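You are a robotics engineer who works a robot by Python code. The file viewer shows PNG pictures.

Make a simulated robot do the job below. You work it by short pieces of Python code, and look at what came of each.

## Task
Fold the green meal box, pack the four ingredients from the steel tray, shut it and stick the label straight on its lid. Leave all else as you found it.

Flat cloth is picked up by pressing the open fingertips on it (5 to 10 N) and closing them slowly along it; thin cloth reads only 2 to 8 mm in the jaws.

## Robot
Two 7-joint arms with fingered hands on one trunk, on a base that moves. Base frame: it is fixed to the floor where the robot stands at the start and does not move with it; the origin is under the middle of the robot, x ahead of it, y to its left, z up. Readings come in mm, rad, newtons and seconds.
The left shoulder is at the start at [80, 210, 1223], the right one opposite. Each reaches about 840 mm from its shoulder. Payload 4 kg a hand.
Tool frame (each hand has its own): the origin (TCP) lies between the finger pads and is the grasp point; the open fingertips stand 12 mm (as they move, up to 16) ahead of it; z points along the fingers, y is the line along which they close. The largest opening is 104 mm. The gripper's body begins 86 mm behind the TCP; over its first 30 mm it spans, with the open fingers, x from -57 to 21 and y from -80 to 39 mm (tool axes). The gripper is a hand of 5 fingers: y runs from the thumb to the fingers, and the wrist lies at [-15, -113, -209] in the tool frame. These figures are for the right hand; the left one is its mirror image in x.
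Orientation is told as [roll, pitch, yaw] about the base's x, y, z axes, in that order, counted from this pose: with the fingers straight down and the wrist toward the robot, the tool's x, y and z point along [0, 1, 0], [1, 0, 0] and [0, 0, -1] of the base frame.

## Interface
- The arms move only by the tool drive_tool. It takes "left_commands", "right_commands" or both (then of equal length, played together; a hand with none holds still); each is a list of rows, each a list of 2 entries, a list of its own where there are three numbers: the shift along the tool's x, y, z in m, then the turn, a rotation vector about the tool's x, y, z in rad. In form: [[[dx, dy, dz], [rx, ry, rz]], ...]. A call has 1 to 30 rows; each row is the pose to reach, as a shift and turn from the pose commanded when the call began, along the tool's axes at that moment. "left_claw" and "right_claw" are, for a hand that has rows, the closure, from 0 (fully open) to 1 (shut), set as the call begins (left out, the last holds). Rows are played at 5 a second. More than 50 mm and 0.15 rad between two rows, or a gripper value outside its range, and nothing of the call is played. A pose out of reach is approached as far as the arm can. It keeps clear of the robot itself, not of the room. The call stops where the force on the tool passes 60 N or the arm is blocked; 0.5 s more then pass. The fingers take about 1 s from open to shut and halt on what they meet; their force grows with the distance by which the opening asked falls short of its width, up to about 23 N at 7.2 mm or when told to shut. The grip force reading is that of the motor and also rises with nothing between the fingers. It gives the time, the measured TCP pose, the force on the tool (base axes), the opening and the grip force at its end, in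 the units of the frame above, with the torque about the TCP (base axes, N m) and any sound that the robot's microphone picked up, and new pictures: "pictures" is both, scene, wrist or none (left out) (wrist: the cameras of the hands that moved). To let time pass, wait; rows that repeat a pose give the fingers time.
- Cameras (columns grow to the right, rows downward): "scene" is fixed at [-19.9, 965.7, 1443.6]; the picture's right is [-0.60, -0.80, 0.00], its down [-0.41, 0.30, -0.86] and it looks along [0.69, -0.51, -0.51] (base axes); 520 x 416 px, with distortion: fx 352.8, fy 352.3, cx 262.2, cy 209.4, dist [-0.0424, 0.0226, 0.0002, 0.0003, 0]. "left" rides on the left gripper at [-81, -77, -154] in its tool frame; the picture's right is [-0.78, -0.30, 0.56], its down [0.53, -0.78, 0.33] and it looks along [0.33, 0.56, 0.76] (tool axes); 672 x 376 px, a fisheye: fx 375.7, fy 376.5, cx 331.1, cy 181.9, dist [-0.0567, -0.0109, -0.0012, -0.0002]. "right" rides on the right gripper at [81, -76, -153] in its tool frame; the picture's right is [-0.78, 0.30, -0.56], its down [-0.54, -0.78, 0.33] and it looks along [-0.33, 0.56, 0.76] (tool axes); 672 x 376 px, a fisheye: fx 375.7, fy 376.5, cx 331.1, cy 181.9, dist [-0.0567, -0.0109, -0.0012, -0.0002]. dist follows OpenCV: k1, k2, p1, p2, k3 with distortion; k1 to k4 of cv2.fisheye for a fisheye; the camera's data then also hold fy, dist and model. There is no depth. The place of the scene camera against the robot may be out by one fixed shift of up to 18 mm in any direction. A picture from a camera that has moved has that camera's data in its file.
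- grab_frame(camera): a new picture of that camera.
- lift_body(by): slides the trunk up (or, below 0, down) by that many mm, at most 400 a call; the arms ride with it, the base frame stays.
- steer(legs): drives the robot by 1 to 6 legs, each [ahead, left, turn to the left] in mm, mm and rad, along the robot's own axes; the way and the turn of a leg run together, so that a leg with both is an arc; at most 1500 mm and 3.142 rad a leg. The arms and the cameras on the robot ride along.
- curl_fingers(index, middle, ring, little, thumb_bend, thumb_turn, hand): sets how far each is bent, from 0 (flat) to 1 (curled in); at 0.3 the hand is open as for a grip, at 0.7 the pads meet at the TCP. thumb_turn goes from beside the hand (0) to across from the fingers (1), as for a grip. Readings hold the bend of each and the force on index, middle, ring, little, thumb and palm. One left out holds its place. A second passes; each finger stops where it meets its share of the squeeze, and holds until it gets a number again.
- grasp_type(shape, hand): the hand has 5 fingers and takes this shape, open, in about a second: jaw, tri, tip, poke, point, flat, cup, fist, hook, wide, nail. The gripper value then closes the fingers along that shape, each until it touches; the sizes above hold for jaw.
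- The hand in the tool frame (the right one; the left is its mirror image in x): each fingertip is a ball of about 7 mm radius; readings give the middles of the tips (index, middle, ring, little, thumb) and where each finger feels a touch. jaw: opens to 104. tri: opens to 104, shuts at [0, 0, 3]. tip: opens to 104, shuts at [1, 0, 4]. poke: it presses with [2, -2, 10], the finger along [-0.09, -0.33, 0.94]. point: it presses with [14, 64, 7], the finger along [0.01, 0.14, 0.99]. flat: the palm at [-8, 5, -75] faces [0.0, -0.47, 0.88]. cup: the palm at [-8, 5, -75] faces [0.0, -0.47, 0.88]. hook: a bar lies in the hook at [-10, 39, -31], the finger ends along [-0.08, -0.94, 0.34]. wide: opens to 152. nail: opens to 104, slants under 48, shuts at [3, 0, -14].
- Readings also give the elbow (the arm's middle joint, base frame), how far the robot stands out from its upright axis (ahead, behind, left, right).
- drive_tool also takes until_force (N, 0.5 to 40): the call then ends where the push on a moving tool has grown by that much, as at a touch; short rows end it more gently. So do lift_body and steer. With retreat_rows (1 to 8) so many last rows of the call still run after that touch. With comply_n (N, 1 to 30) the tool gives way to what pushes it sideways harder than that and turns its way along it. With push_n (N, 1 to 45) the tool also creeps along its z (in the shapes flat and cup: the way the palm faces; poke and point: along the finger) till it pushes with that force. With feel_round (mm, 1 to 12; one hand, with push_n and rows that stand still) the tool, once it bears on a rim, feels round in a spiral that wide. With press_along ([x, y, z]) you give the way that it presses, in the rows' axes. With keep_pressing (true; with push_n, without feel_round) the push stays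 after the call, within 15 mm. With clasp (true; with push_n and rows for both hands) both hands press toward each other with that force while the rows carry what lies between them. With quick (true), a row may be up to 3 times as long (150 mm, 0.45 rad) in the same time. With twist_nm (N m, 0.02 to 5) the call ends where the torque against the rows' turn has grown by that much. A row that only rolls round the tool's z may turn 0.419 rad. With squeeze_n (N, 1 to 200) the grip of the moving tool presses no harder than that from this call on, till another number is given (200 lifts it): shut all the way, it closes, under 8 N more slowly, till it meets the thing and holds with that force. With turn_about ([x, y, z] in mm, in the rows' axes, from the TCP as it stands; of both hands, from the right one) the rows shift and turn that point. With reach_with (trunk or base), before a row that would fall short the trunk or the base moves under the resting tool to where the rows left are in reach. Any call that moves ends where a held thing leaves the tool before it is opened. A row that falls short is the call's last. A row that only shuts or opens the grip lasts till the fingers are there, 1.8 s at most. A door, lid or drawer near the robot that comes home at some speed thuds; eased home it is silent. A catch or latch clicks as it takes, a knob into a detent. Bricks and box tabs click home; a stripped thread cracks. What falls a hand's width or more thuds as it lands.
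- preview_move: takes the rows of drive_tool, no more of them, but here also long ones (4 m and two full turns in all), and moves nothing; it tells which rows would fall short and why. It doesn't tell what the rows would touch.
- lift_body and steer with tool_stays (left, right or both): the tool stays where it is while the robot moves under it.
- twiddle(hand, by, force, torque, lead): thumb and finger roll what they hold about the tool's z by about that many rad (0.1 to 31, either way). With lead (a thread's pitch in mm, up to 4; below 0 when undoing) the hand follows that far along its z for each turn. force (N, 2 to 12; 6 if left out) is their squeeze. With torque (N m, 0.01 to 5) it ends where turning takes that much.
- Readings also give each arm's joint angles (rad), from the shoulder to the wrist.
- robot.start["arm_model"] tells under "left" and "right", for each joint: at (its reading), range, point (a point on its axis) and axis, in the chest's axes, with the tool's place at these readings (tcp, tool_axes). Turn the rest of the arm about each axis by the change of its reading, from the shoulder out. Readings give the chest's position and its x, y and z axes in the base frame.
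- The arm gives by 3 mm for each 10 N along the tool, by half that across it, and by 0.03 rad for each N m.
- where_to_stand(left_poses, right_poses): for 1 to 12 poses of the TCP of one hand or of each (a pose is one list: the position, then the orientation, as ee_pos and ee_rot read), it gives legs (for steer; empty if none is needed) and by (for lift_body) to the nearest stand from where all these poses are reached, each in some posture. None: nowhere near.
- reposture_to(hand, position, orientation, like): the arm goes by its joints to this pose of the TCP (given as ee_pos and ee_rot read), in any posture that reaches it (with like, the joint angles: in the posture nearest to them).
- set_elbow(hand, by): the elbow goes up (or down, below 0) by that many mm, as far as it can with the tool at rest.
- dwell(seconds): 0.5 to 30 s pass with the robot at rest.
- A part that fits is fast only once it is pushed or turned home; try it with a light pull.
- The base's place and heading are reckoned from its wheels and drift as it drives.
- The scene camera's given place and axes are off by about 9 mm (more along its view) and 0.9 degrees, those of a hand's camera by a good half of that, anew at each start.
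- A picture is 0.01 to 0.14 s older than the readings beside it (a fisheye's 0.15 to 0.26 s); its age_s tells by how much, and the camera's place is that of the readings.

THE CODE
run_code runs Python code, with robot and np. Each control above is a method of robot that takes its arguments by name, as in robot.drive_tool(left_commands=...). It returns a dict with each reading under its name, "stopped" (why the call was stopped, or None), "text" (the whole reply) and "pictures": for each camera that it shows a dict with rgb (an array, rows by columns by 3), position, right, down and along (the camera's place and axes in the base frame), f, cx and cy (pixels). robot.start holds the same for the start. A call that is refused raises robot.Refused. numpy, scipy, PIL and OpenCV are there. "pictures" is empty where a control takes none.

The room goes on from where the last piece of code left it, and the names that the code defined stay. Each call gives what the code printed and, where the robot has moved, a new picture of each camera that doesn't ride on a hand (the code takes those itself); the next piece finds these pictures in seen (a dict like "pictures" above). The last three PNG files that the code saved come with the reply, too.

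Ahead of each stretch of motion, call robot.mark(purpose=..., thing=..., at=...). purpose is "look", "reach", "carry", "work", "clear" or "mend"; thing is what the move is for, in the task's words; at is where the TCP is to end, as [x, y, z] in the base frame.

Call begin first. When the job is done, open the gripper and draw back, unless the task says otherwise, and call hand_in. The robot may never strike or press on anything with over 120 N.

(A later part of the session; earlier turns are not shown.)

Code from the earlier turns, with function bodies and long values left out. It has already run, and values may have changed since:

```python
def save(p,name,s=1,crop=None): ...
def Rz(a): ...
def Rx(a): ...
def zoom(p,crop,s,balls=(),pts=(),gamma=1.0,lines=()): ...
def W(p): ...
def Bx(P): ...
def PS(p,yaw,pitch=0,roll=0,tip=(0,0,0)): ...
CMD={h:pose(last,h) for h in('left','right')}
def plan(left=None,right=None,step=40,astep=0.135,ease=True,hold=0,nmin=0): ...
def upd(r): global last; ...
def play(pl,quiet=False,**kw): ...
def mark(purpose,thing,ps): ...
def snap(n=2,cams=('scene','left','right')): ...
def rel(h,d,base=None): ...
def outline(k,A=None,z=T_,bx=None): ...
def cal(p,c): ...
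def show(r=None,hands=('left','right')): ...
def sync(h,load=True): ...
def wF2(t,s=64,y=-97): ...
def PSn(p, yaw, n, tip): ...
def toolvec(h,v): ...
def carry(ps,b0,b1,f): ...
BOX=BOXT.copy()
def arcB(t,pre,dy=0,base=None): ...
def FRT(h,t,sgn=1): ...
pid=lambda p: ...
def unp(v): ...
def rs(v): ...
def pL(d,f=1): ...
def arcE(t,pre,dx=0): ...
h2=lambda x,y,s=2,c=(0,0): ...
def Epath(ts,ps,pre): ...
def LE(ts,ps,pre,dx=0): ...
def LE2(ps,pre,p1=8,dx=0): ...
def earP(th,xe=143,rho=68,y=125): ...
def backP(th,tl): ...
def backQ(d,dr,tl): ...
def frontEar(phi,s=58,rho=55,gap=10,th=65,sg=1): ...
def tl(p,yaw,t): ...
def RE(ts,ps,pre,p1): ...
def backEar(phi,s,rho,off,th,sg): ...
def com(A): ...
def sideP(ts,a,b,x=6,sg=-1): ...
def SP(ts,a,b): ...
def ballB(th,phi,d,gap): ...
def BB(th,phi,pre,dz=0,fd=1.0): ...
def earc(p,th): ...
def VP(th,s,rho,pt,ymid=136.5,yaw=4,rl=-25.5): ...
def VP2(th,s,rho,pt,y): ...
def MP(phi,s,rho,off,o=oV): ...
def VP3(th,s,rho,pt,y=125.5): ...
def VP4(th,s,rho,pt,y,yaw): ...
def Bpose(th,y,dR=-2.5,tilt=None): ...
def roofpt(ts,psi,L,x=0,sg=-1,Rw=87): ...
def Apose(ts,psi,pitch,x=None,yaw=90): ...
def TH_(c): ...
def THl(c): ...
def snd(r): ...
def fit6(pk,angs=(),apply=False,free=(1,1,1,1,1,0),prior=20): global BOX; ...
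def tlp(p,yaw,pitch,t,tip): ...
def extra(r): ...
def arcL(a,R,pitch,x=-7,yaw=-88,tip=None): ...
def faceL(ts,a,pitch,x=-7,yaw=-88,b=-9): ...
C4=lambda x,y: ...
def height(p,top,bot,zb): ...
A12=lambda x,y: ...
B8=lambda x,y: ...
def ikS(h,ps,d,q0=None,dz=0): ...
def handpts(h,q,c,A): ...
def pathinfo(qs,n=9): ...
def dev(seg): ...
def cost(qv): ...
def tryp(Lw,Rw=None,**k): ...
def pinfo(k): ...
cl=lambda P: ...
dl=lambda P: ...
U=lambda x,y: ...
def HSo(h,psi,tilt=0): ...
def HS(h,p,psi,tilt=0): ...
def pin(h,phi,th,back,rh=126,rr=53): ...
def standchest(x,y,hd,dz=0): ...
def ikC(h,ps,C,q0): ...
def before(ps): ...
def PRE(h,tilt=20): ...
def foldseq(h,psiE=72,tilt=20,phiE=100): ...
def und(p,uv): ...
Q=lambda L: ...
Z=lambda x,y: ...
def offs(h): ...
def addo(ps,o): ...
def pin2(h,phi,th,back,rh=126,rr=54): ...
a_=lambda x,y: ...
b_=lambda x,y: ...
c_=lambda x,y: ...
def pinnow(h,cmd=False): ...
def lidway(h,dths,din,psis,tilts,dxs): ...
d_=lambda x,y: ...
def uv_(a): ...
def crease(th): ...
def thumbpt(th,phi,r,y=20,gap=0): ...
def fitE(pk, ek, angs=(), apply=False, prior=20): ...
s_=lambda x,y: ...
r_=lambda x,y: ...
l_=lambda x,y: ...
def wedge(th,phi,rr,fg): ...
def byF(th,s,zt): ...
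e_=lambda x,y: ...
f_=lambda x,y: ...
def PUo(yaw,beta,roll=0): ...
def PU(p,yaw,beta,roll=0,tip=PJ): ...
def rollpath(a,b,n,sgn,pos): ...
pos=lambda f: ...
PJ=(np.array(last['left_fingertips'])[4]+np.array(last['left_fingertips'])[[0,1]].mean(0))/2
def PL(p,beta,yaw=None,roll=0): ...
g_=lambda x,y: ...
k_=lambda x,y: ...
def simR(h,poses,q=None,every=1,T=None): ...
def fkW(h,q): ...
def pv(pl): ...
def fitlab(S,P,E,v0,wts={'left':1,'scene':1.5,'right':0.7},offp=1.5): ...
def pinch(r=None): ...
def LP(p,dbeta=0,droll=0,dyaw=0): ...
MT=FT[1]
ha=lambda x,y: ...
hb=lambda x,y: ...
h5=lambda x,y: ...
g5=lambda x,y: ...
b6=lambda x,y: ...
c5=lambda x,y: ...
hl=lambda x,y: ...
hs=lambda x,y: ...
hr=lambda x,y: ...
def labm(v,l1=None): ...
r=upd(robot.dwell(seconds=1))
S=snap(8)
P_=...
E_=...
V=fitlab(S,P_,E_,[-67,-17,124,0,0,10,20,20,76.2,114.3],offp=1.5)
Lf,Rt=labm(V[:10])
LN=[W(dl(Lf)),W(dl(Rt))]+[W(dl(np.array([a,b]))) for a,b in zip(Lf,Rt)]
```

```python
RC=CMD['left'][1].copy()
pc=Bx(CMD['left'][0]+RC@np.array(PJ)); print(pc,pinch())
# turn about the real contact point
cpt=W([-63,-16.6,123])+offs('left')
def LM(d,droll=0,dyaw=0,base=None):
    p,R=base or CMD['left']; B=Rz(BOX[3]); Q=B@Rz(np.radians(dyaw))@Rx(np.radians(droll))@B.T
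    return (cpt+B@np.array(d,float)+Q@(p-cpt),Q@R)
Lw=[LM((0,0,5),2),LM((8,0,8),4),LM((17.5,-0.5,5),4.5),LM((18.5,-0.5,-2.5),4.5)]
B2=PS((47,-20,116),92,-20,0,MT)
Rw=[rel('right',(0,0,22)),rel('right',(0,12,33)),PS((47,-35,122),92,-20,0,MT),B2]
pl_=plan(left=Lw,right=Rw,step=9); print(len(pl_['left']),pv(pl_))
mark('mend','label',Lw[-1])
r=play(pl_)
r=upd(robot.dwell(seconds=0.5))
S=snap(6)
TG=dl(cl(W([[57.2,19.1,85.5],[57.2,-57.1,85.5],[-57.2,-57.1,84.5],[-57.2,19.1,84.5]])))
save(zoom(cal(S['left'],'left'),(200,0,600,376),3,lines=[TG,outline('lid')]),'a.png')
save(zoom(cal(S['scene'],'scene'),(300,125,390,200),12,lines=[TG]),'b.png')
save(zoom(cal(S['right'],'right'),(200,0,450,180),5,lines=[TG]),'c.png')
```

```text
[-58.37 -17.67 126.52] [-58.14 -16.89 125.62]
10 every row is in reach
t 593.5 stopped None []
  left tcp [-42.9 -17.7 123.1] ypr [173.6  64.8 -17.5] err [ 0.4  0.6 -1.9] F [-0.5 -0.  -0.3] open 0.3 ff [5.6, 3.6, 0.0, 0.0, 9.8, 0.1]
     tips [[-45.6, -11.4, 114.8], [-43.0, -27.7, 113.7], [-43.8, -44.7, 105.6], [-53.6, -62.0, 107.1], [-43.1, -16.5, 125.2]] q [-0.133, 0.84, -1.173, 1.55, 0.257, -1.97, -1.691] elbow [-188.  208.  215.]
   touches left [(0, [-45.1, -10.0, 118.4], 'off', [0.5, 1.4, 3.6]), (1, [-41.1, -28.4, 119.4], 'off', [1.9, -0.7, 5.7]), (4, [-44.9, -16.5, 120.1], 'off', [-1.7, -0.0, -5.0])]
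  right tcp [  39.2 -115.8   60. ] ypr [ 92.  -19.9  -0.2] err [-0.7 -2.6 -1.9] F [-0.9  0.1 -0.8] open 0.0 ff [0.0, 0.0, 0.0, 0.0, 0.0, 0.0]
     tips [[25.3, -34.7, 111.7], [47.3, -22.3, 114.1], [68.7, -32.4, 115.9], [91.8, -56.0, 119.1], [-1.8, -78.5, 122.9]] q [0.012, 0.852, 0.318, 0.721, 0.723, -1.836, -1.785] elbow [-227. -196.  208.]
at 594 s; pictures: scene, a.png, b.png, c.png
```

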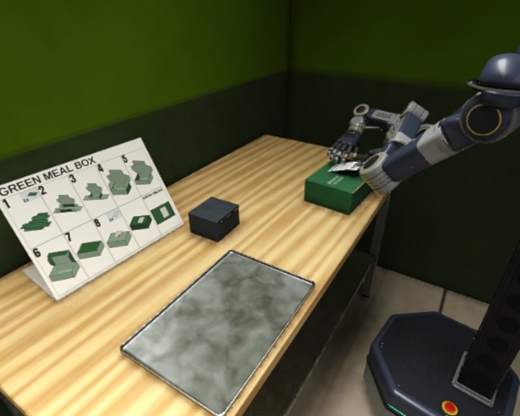

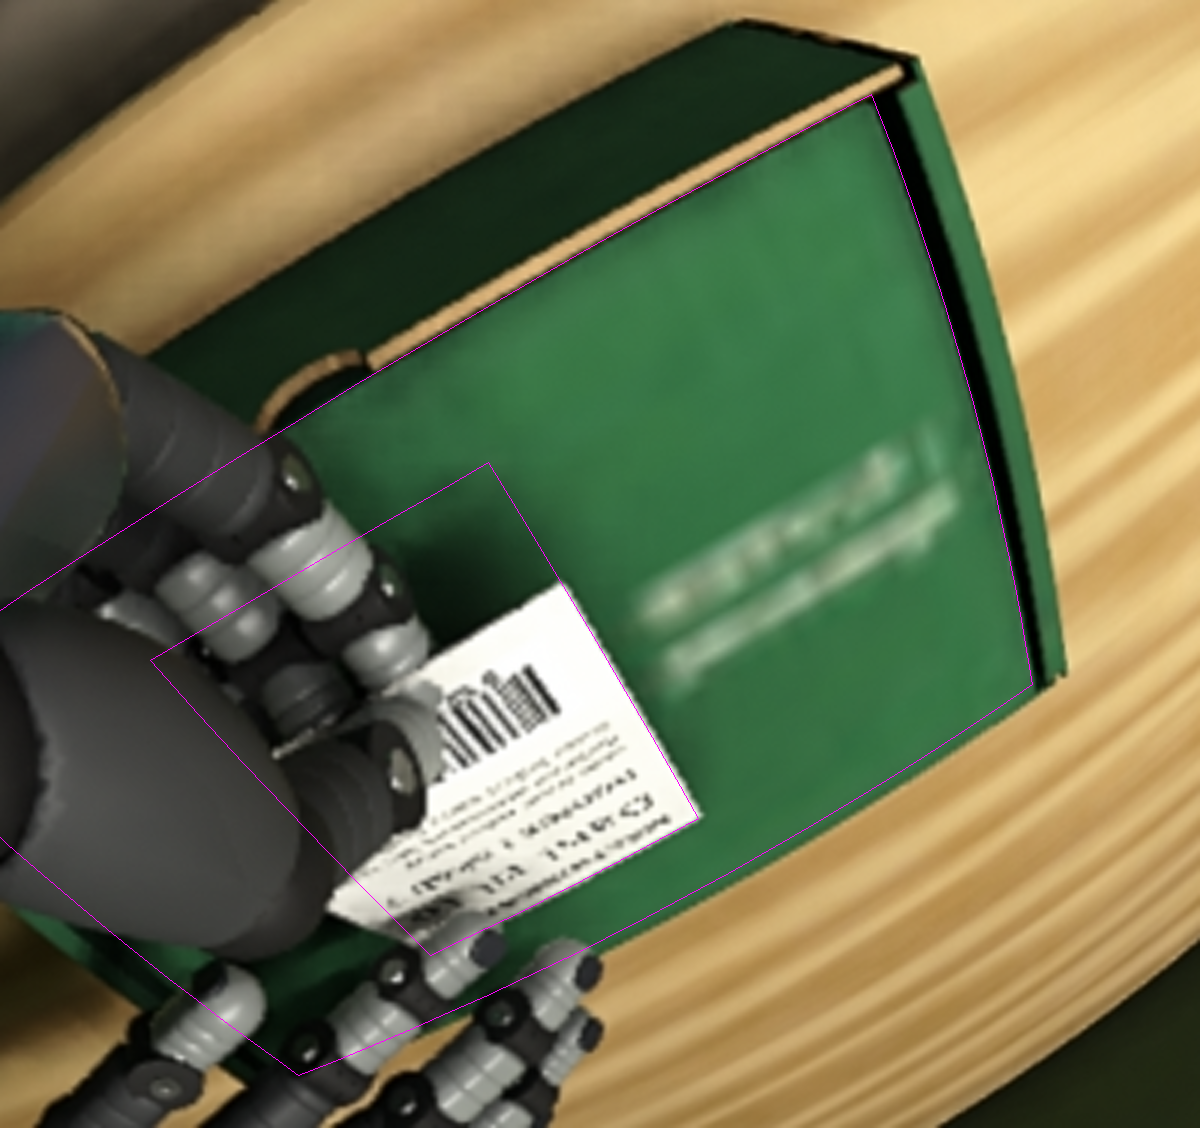

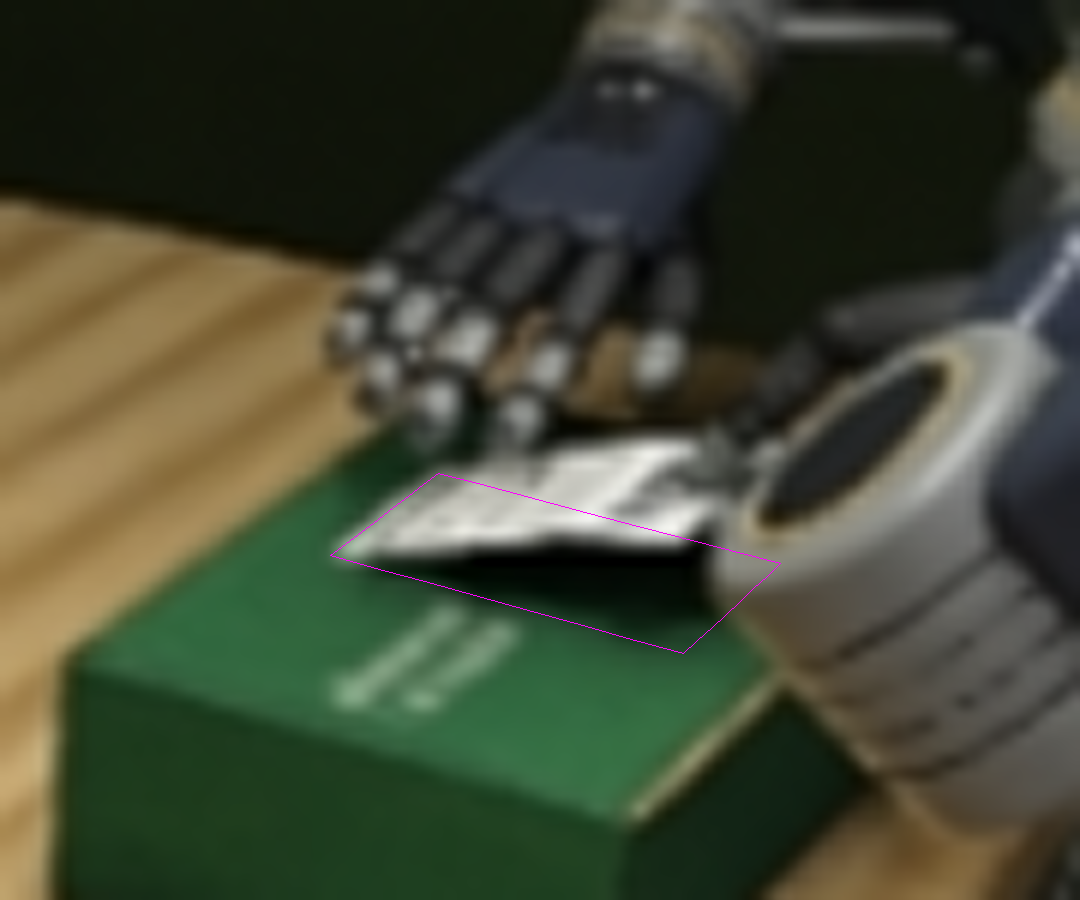

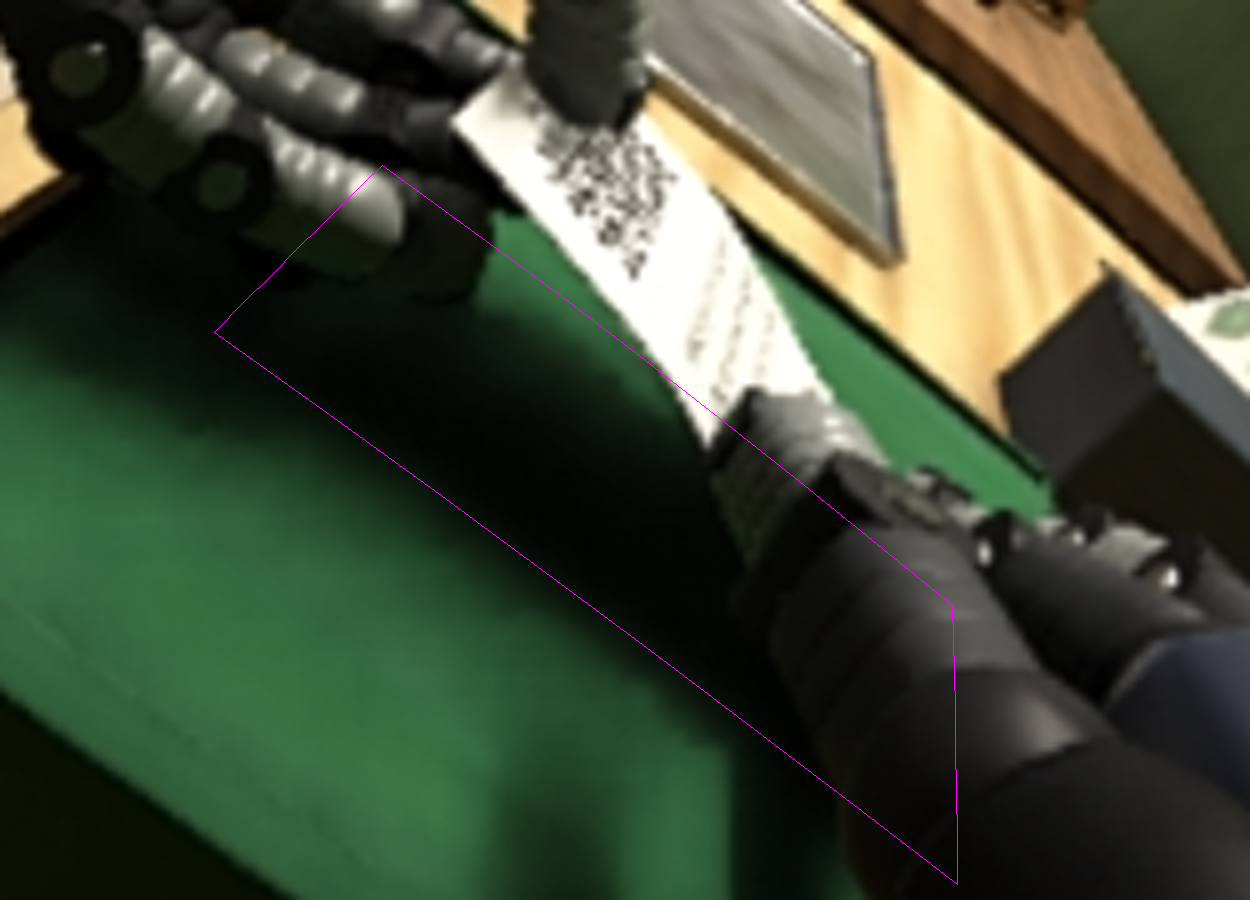

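```python
Bs=[PS((47.5,-19,z),92,-20,0,MT) for z in (110,104,99,95,92,90,88.5,87,86,85,84,83,82)]
As=[rel('left',(dx,0,dz)) for dx,dz in ((0,0),(1,0),(2.5,0),(4,0),(5,0),(5.5,0))]; As+= [As[-1]]*(len(Bs)-len(As))
mark('work','label',Bs[7])
r=play({'left':As,'right':Bs},until_force=7)
S1=snap(4,('left',))
mark('clear','label',CMD['left'])
r=upd(robot.curl_fingers(thumb_bend=0.55,hand='left')); show(r); print(r['left_bend'])
S=snap(6)
save(zoom(cal(S1['left'],'left'),(200,0,600,376),2,lines=[TG,outline('lid')]),'a.png')
save(zoom(cal(S['left'],'left'),(200,0,600,376),3,lines=[TG,outline('lid')]),'b.png')
save(zoom(cal(S['right'],'right'),(200,0,450,180),5,lines=[TG]),'c.png')
```

```text
t 597.6 stopped stopped in row 13 (right hand): the force on the tool changed by as much as was asked; the commanded pose now lies on the row's line, as far along as the tool got []
  left tcp [-38.4 -16.  122.8] ypr [173.7  64.7 -17.5] err [0. 0. 0.] F [-1.  -1.1 -0.4] open 0.3 ff [5.6, 4.3, 0.0, 0.0, 9.9, 0.1]
     tips [[-41.2, -9.7, 114.5], [-38.5, -26.0, 113.4], [-39.3, -43.0, 105.2], [-49.1, -60.4, 106.8], [-38.6, -14.8, 124.9]] q [-0.129, 0.845, -1.169, 1.536, 0.26, -1.958, -1.702] elbow [-188.  209.  217.]
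   touches left [(0, [-41.0, -8.7, 119.9], 'off', [0.2, 1.0, 5.4]), (1, [-38.3, -26.9, 119.0], 'off', [0.2, -0.9, 5.6]), (4, [-40.0, -15.0, 120.1], 'off', [-1.4, -0.2, -4.8])]
  right tcp [  40.6 -111.6   32.1] ypr [ 92.1 -21.   -0.2] err [0.1 0.1 1.1] F [0.5 1.8 4.2] open 95.9 ff [0.4, 2.8, 1.4, 0.0, 0.1, 0.0]
     tips [[25.7, -32.1, 90.0], [48.1, -18.2, 89.6], [70.3, -28.5, 90.1], [93.2, -53.0, 92.4], [-0.4, -75.7, 95.7]] q [0.03, 0.859, 0.314, 0.6, 0.724, -1.768, -1.866] elbow [-225. -200.  208.]
   touches right [(0, [25.4, -31.5, 83.9], 'off', [-0.3, 0.5, -6.1]), (1, [48.9, -19.1, 83.7], 'off', [0.8, -0.9, -5.8]), (2, [70.2, -27.2, 84.7], 'off', [-0.1, 1.3, -5.4])]
t 598.7 stopped None []
  left tcp [-38.5 -16.  122.8] ypr [173.8  64.8 -17.5] err [-0.1  0.   0. ] F [-1.  -1.1  0.9] open 12.4 ff [0.9, 0.1, 0.0, 0.1, 0.0, 0.1]
     tips [[-41.3, -9.7, 114.5], [-38.6, -25.9, 113.4], [-39.3, -43.0, 105.2], [-49.1, -60.4, 106.8], [-30.7, -16.5, 138.8]] q [-0.129, 0.845, -1.169, 1.536, 0.26, -1.957, -1.702] elbow [-188.  209.  217.]
     mean F [ 0.18  0.1  -0.22]
   touches left [(0, [-40.6, -9.1, 120.9], 'off', [0.7, 0.6, 6.5])]
  right tcp [  41.7 -112.9   34.2] ypr [ 92.2 -20.6  -0.2] err [ 1.2 -1.2  3.2] F [-0.1  1.3  6.2] open 95.9 ff [0.3, 3.9, 1.5, 0.0, 0.0, 0.0]
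     tips [[26.6, -32.9, 91.5], [48.2, -20.5, 89.7], [72.3, -29.1, 90.5], [94.1, -53.7, 94.0], [0.6, -76.5, 97.5]] q [0.028, 0.857, 0.311, 0.611, 0.721, -1.77, -1.859] elbow [-226. -203.  211.]
     mean F [-0.19  0.98  5.19]
   touches right [(1, [48.3, -20.5, 84.6], 'off', [0.1, 0.0, -5.1]), (2, [71.2, -29.7, 85.4], 'off', [-1.1, -0.7, -5.2])]
[0.71, 0.71, 0.64, 0.64, 0.58, 1.0]
at 599 s; pictures: scene, a.png, b.png, c.png
```

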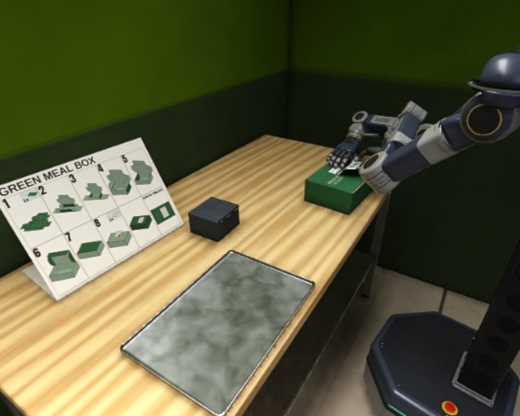

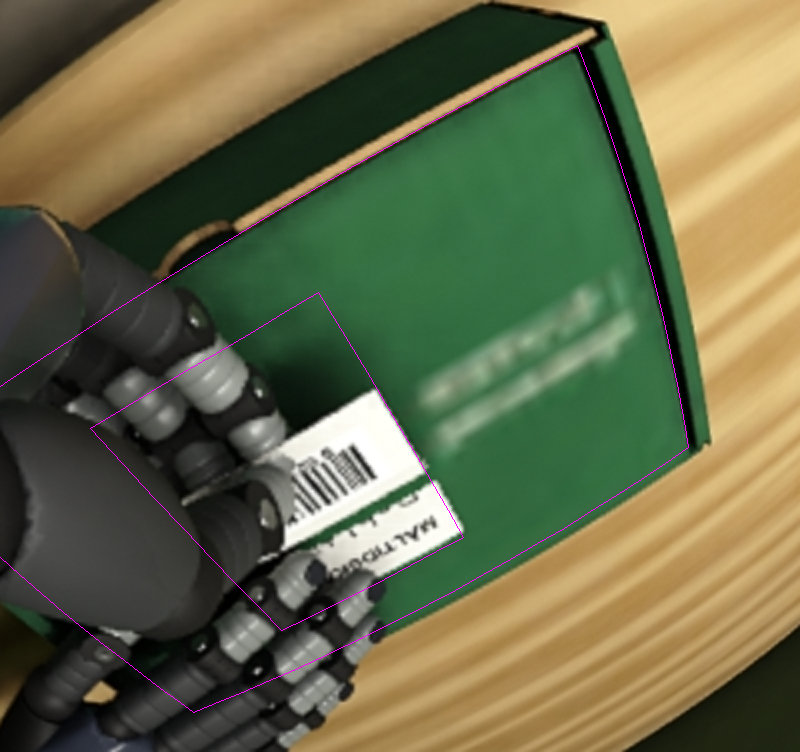

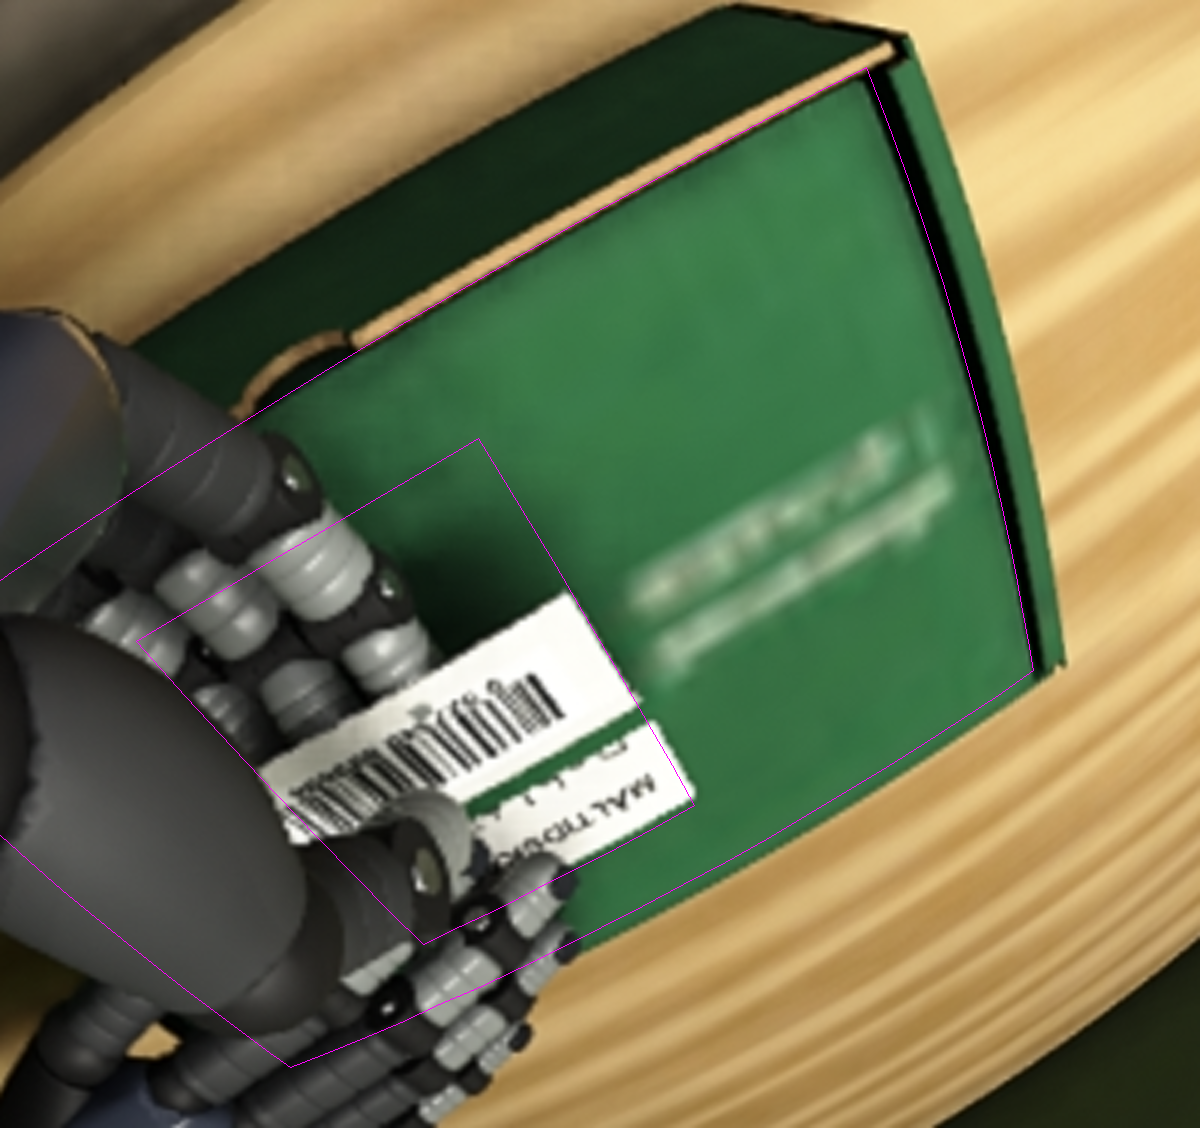

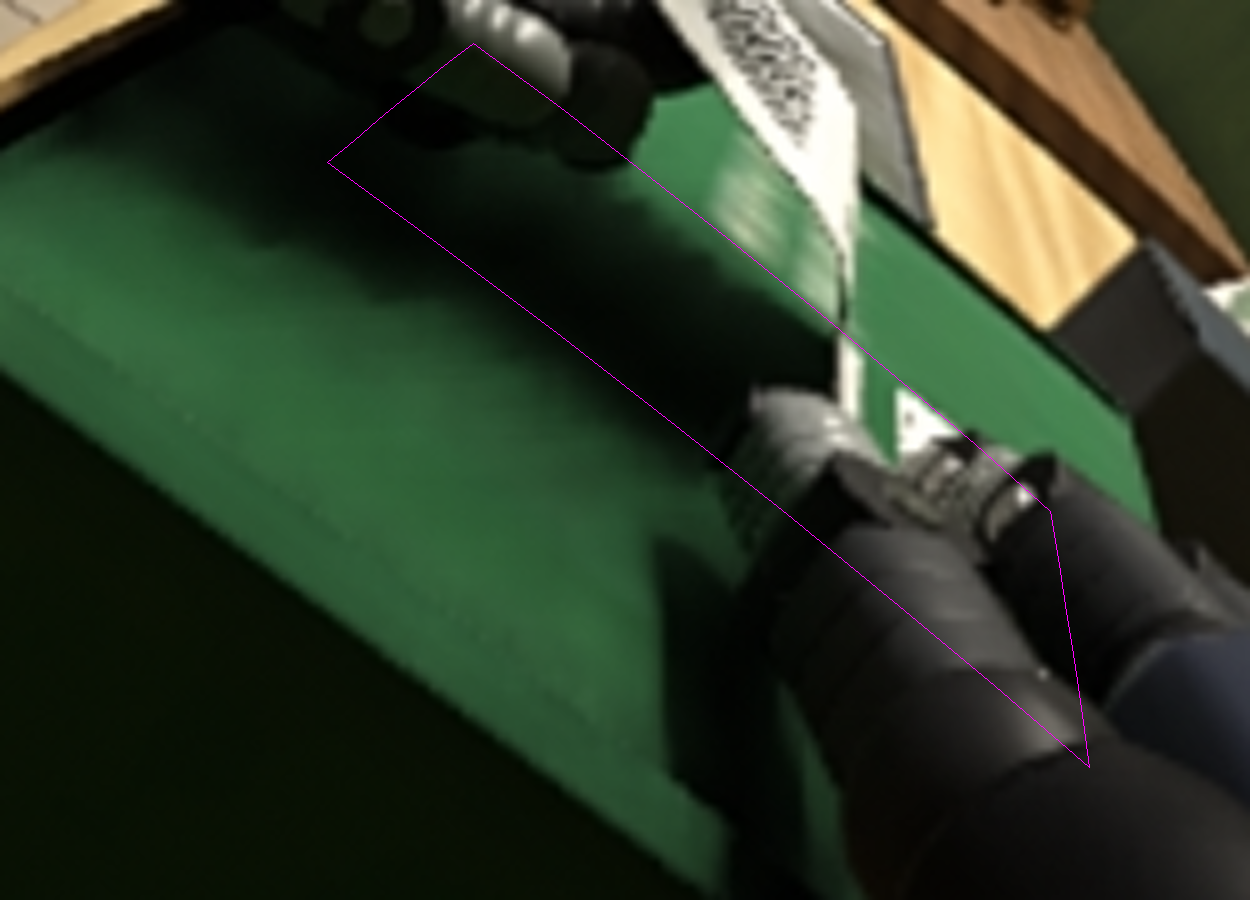

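```python
Ls=[rel('left',d) for d in ((-1,0,-0.3),(-2.5,0,-0.6),(-4,0,-0.8),(-6,0,-1),(-8,0,-1),(-10,0,-1),(-12,0,-1),(-14,0,-1))]
mark('clear','label',Ls[-1])
r=play({'left':Ls},until_force=2); show(r,['right'])
S=snap(6)
save(zoom(cal(S['left'],'left'),(200,0,600,376),3,lines=[TG,outline('lid')]),'a.png')
save(zoom(cal(S['right'],'right'),(200,0,450,180),5,lines=[TG]),'b.png')
save(zoom(cal(S['scene'],'scene'),(300,125,390,200),12,lines=[TG]),'c.png')
```

```text
t 600.5 stopped stopped in row 6 (left hand): the force on the tool changed by as much as was asked; the commanded pose now lies on the row's line, as far along as the tool got []
  left tcp [-44.  -16.3 123. ] ypr [173.7  64.9 -17.5] err [0. 0. 0.] F [-0.   0.2 -0.1] open 13.1 ff [0.0, 0.4, 0.0, 0.0, 0.0, 0.0]
     tips [[-46.8, -10.0, 114.7], [-44.1, -26.3, 113.6], [-44.9, -43.3, 105.4], [-54.7, -60.6, 107.0], [-36.3, -16.8, 139.0]] q [-0.131, 0.834, -1.175, 1.553, 0.255, -1.97, -1.691] elbow [-188.  209.  215.]
   touches left [(1, [-41.6, -26.2, 118.9], 'off', [2.5, 0.0, 5.3])]
t 600.5 stopped stopped in row 6 (left hand): the force on the tool changed by as much as was asked; the commanded pose now lies on the row's line, as far along as the tool got []
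  right tcp [  40.  -113.7   35.4] ypr [ 92.3 -21.2  -0.3] err [-0.5 -2.   4.4] F [-0.7  0.7  3.8] open 95.9 ff [0.0, 3.2, 0.0, 0.1, 0.0, 0.0]
     tips [[24.5, -33.3, 92.7], [47.9, -22.2, 90.2], [70.1, -30.8, 91.6], [92.3, -55.1, 95.9], [-1.2, -78.2, 99.1]] q [0.031, 0.859, 0.316, 0.607, 0.726, -1.777, -1.864] elbow [-228. -202.  209.]
   touches right [(1, [46.9, -21.4, 84.5], 'off', [-1.0, 0.8, -5.7])]
at 601 s; pictures: scene, a.png, b.png, c.png
```

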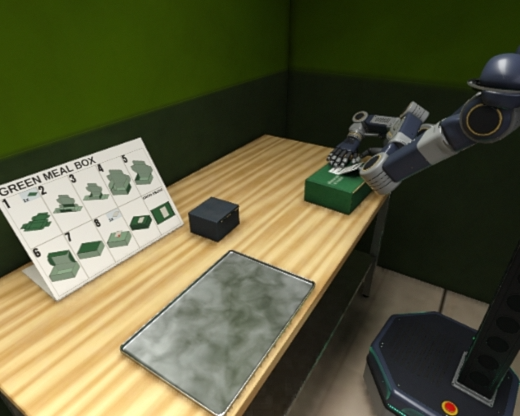

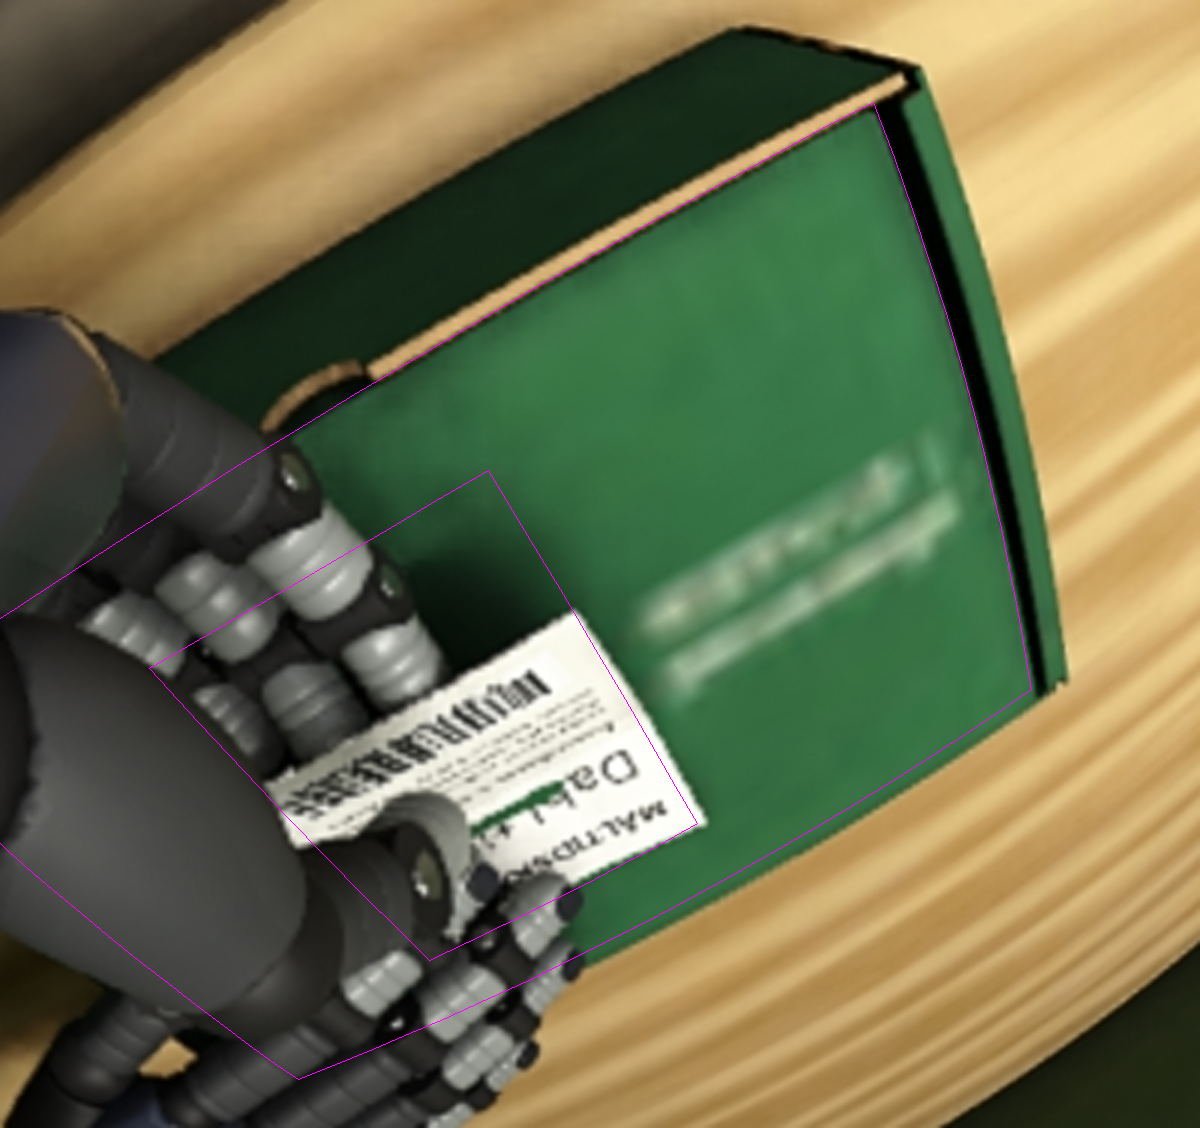

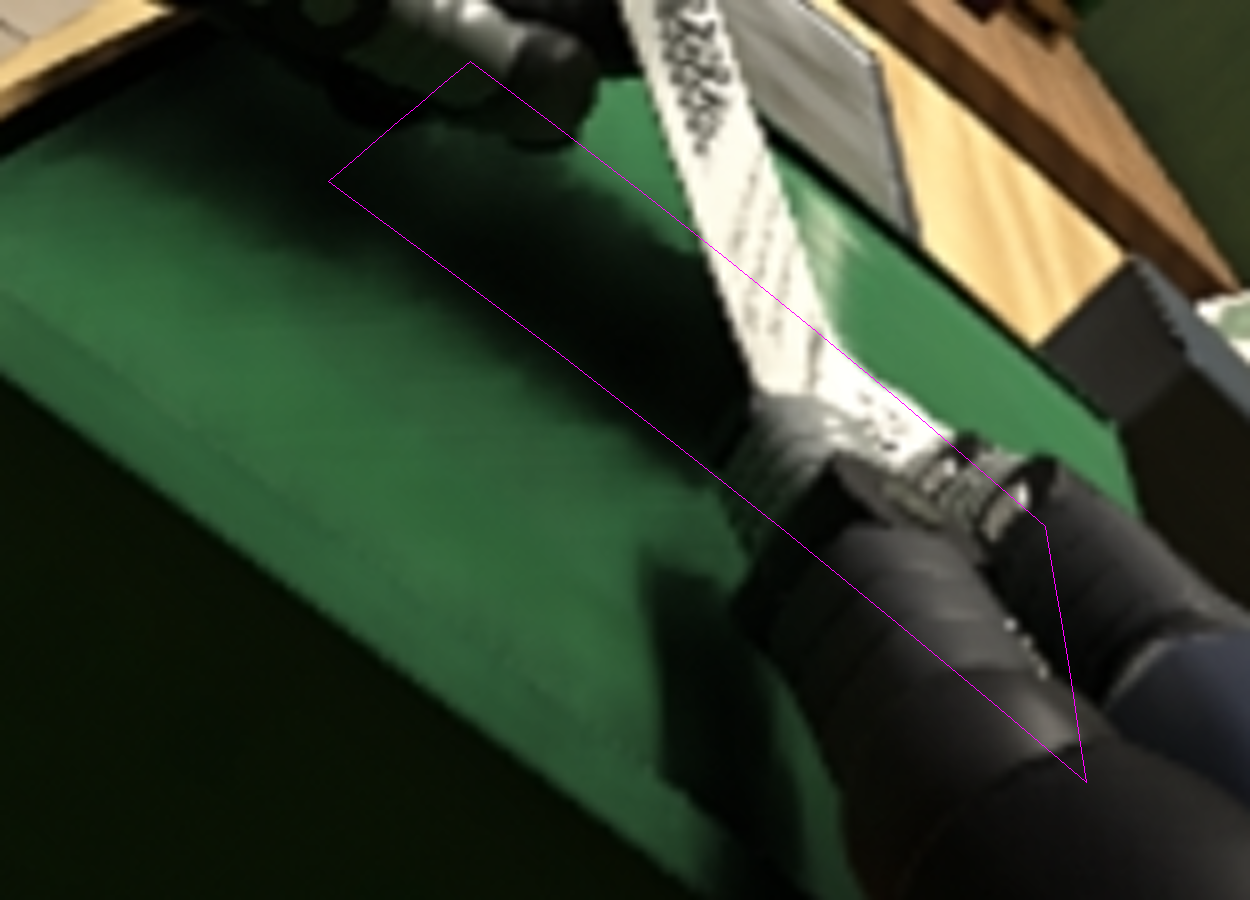

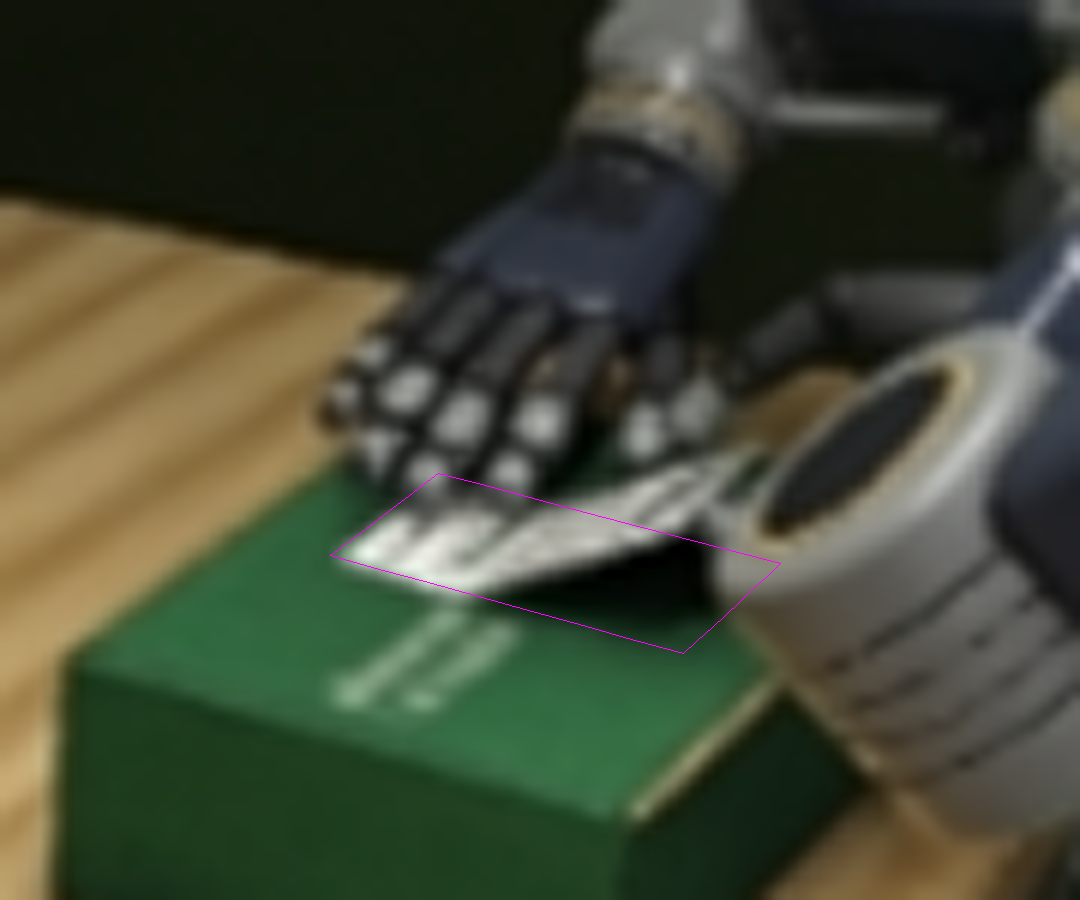

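```python
sync('right'); 
mark('work','label',rel('right',(0,0,-4)))
r=play({'right':[rel('right',(0,0,-d)) for d in (1.5,3,4.5,4.5)]},quiet=True); show(r,['right'])
Ls=[rel('left',d) for d in ((-1.5,0,-0.3),(-3,0,-0.6),(-5,0,-0.8),(-7,0,-1),(-9,0,-1),(-11,0,-1),(-13,0,-1),(-15,0,-1))]
mark('clear','label',Ls[-1])
r=play({'left':Ls},until_force=3); show(r,['right'])
S=snap(6)
save(zoom(cal(S['left'],'left'),(200,0,600,376),3,lines=[TG,outline('lid')]),'a.png')
save(zoom(cal(S['right'],'right'),(200,0,450,180),5,lines=[TG]),'b.png')
save(zoom(cal(S['scene'],'scene'),(300,125,390,200),12,lines=[TG]),'c.png')
```

```text
t 601.6 stopped None []
  right tcp [  40.9 -112.5   31.2] ypr [ 92.1 -21.4  -0.2] err [0.8 1.1 1.3] F [0.3 1.4 5.9] open 95.9 ff [0.7, 3.9, 0.6, 0.0, 0.0, 0.0]
     tips [[25.6, -32.9, 90.0], [48.1, -19.6, 88.6], [70.1, -29.0, 90.0], [93.4, -54.3, 91.9], [-0.1, -77.1, 95.0]] q [0.037, 0.86, 0.316, 0.588, 0.728, -1.768, -1.876] elbow [-226. -201.  212.]
   touches right [(0, [26.0, -31.8, 82.5], 'off', [0.4, 1.0, -7.5]), (1, [48.4, -20.0, 85.2], 'off', [0.3, -0.5, -3.4]), (2, [71.1, -29.3, 84.7], 'off', [0.9, -0.4, -5.3])]
t 603.4 stopped stopped in row 6 (left hand): the force on the tool changed by as much as was asked; the commanded pose now lies on the row's line, as far along as the tool got []
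  left tcp [-51.1 -15.8 121.4] ypr [173.7  64.7 -17.4] err [0. 0. 0.] F [ 0.2 -0.5 -0.2] open 13.1 ff [0.0, 0.5, 0.1, 0.1, 0.0, 0.1]
     tips [[-53.8, -9.4, 113.1], [-51.2, -25.7, 112.0], [-52.1, -42.8, 103.9], [-61.9, -60.1, 105.5], [-43.3, -16.2, 137.4]] q [-0.136, 0.826, -1.18, 1.566, 0.25, -1.979, -1.679] elbow [-190.  205.  211.]
   touches left [(1, [-48.6, -25.7, 117.6], 'off', [2.6, 0.0, 5.6])]
t 603.4 stopped stopped in row 6 (left hand): the force on the tool changed by as much as was asked; the commanded pose now lies on the row's line, as far along as the tool got []
  right tcp [  41.4 -113.4   34.2] ypr [ 92.2 -22.1  -0.4] err [1.3 0.2 4.3] F [-0.2  1.2  3.5] open 95.9 ff [0.0, 3.2, 0.0, 0.1, 0.0, 0.0]
     tips [[26.2, -34.3, 91.6], [49.1, -22.8, 90.6], [71.0, -30.7, 93.4], [93.8, -55.9, 95.7], [0.2, -78.8, 98.4]] q [0.04, 0.862, 0.319, 0.583, 0.733, -1.773, -1.881] elbow [-226. -201.  212.]
   touches right [(1, [48.4, -22.6, 86.3], 'off', [-0.7, 0.2, -4.3])]
at 604 s; pictures: scene, a.png, b.png, c.png
```

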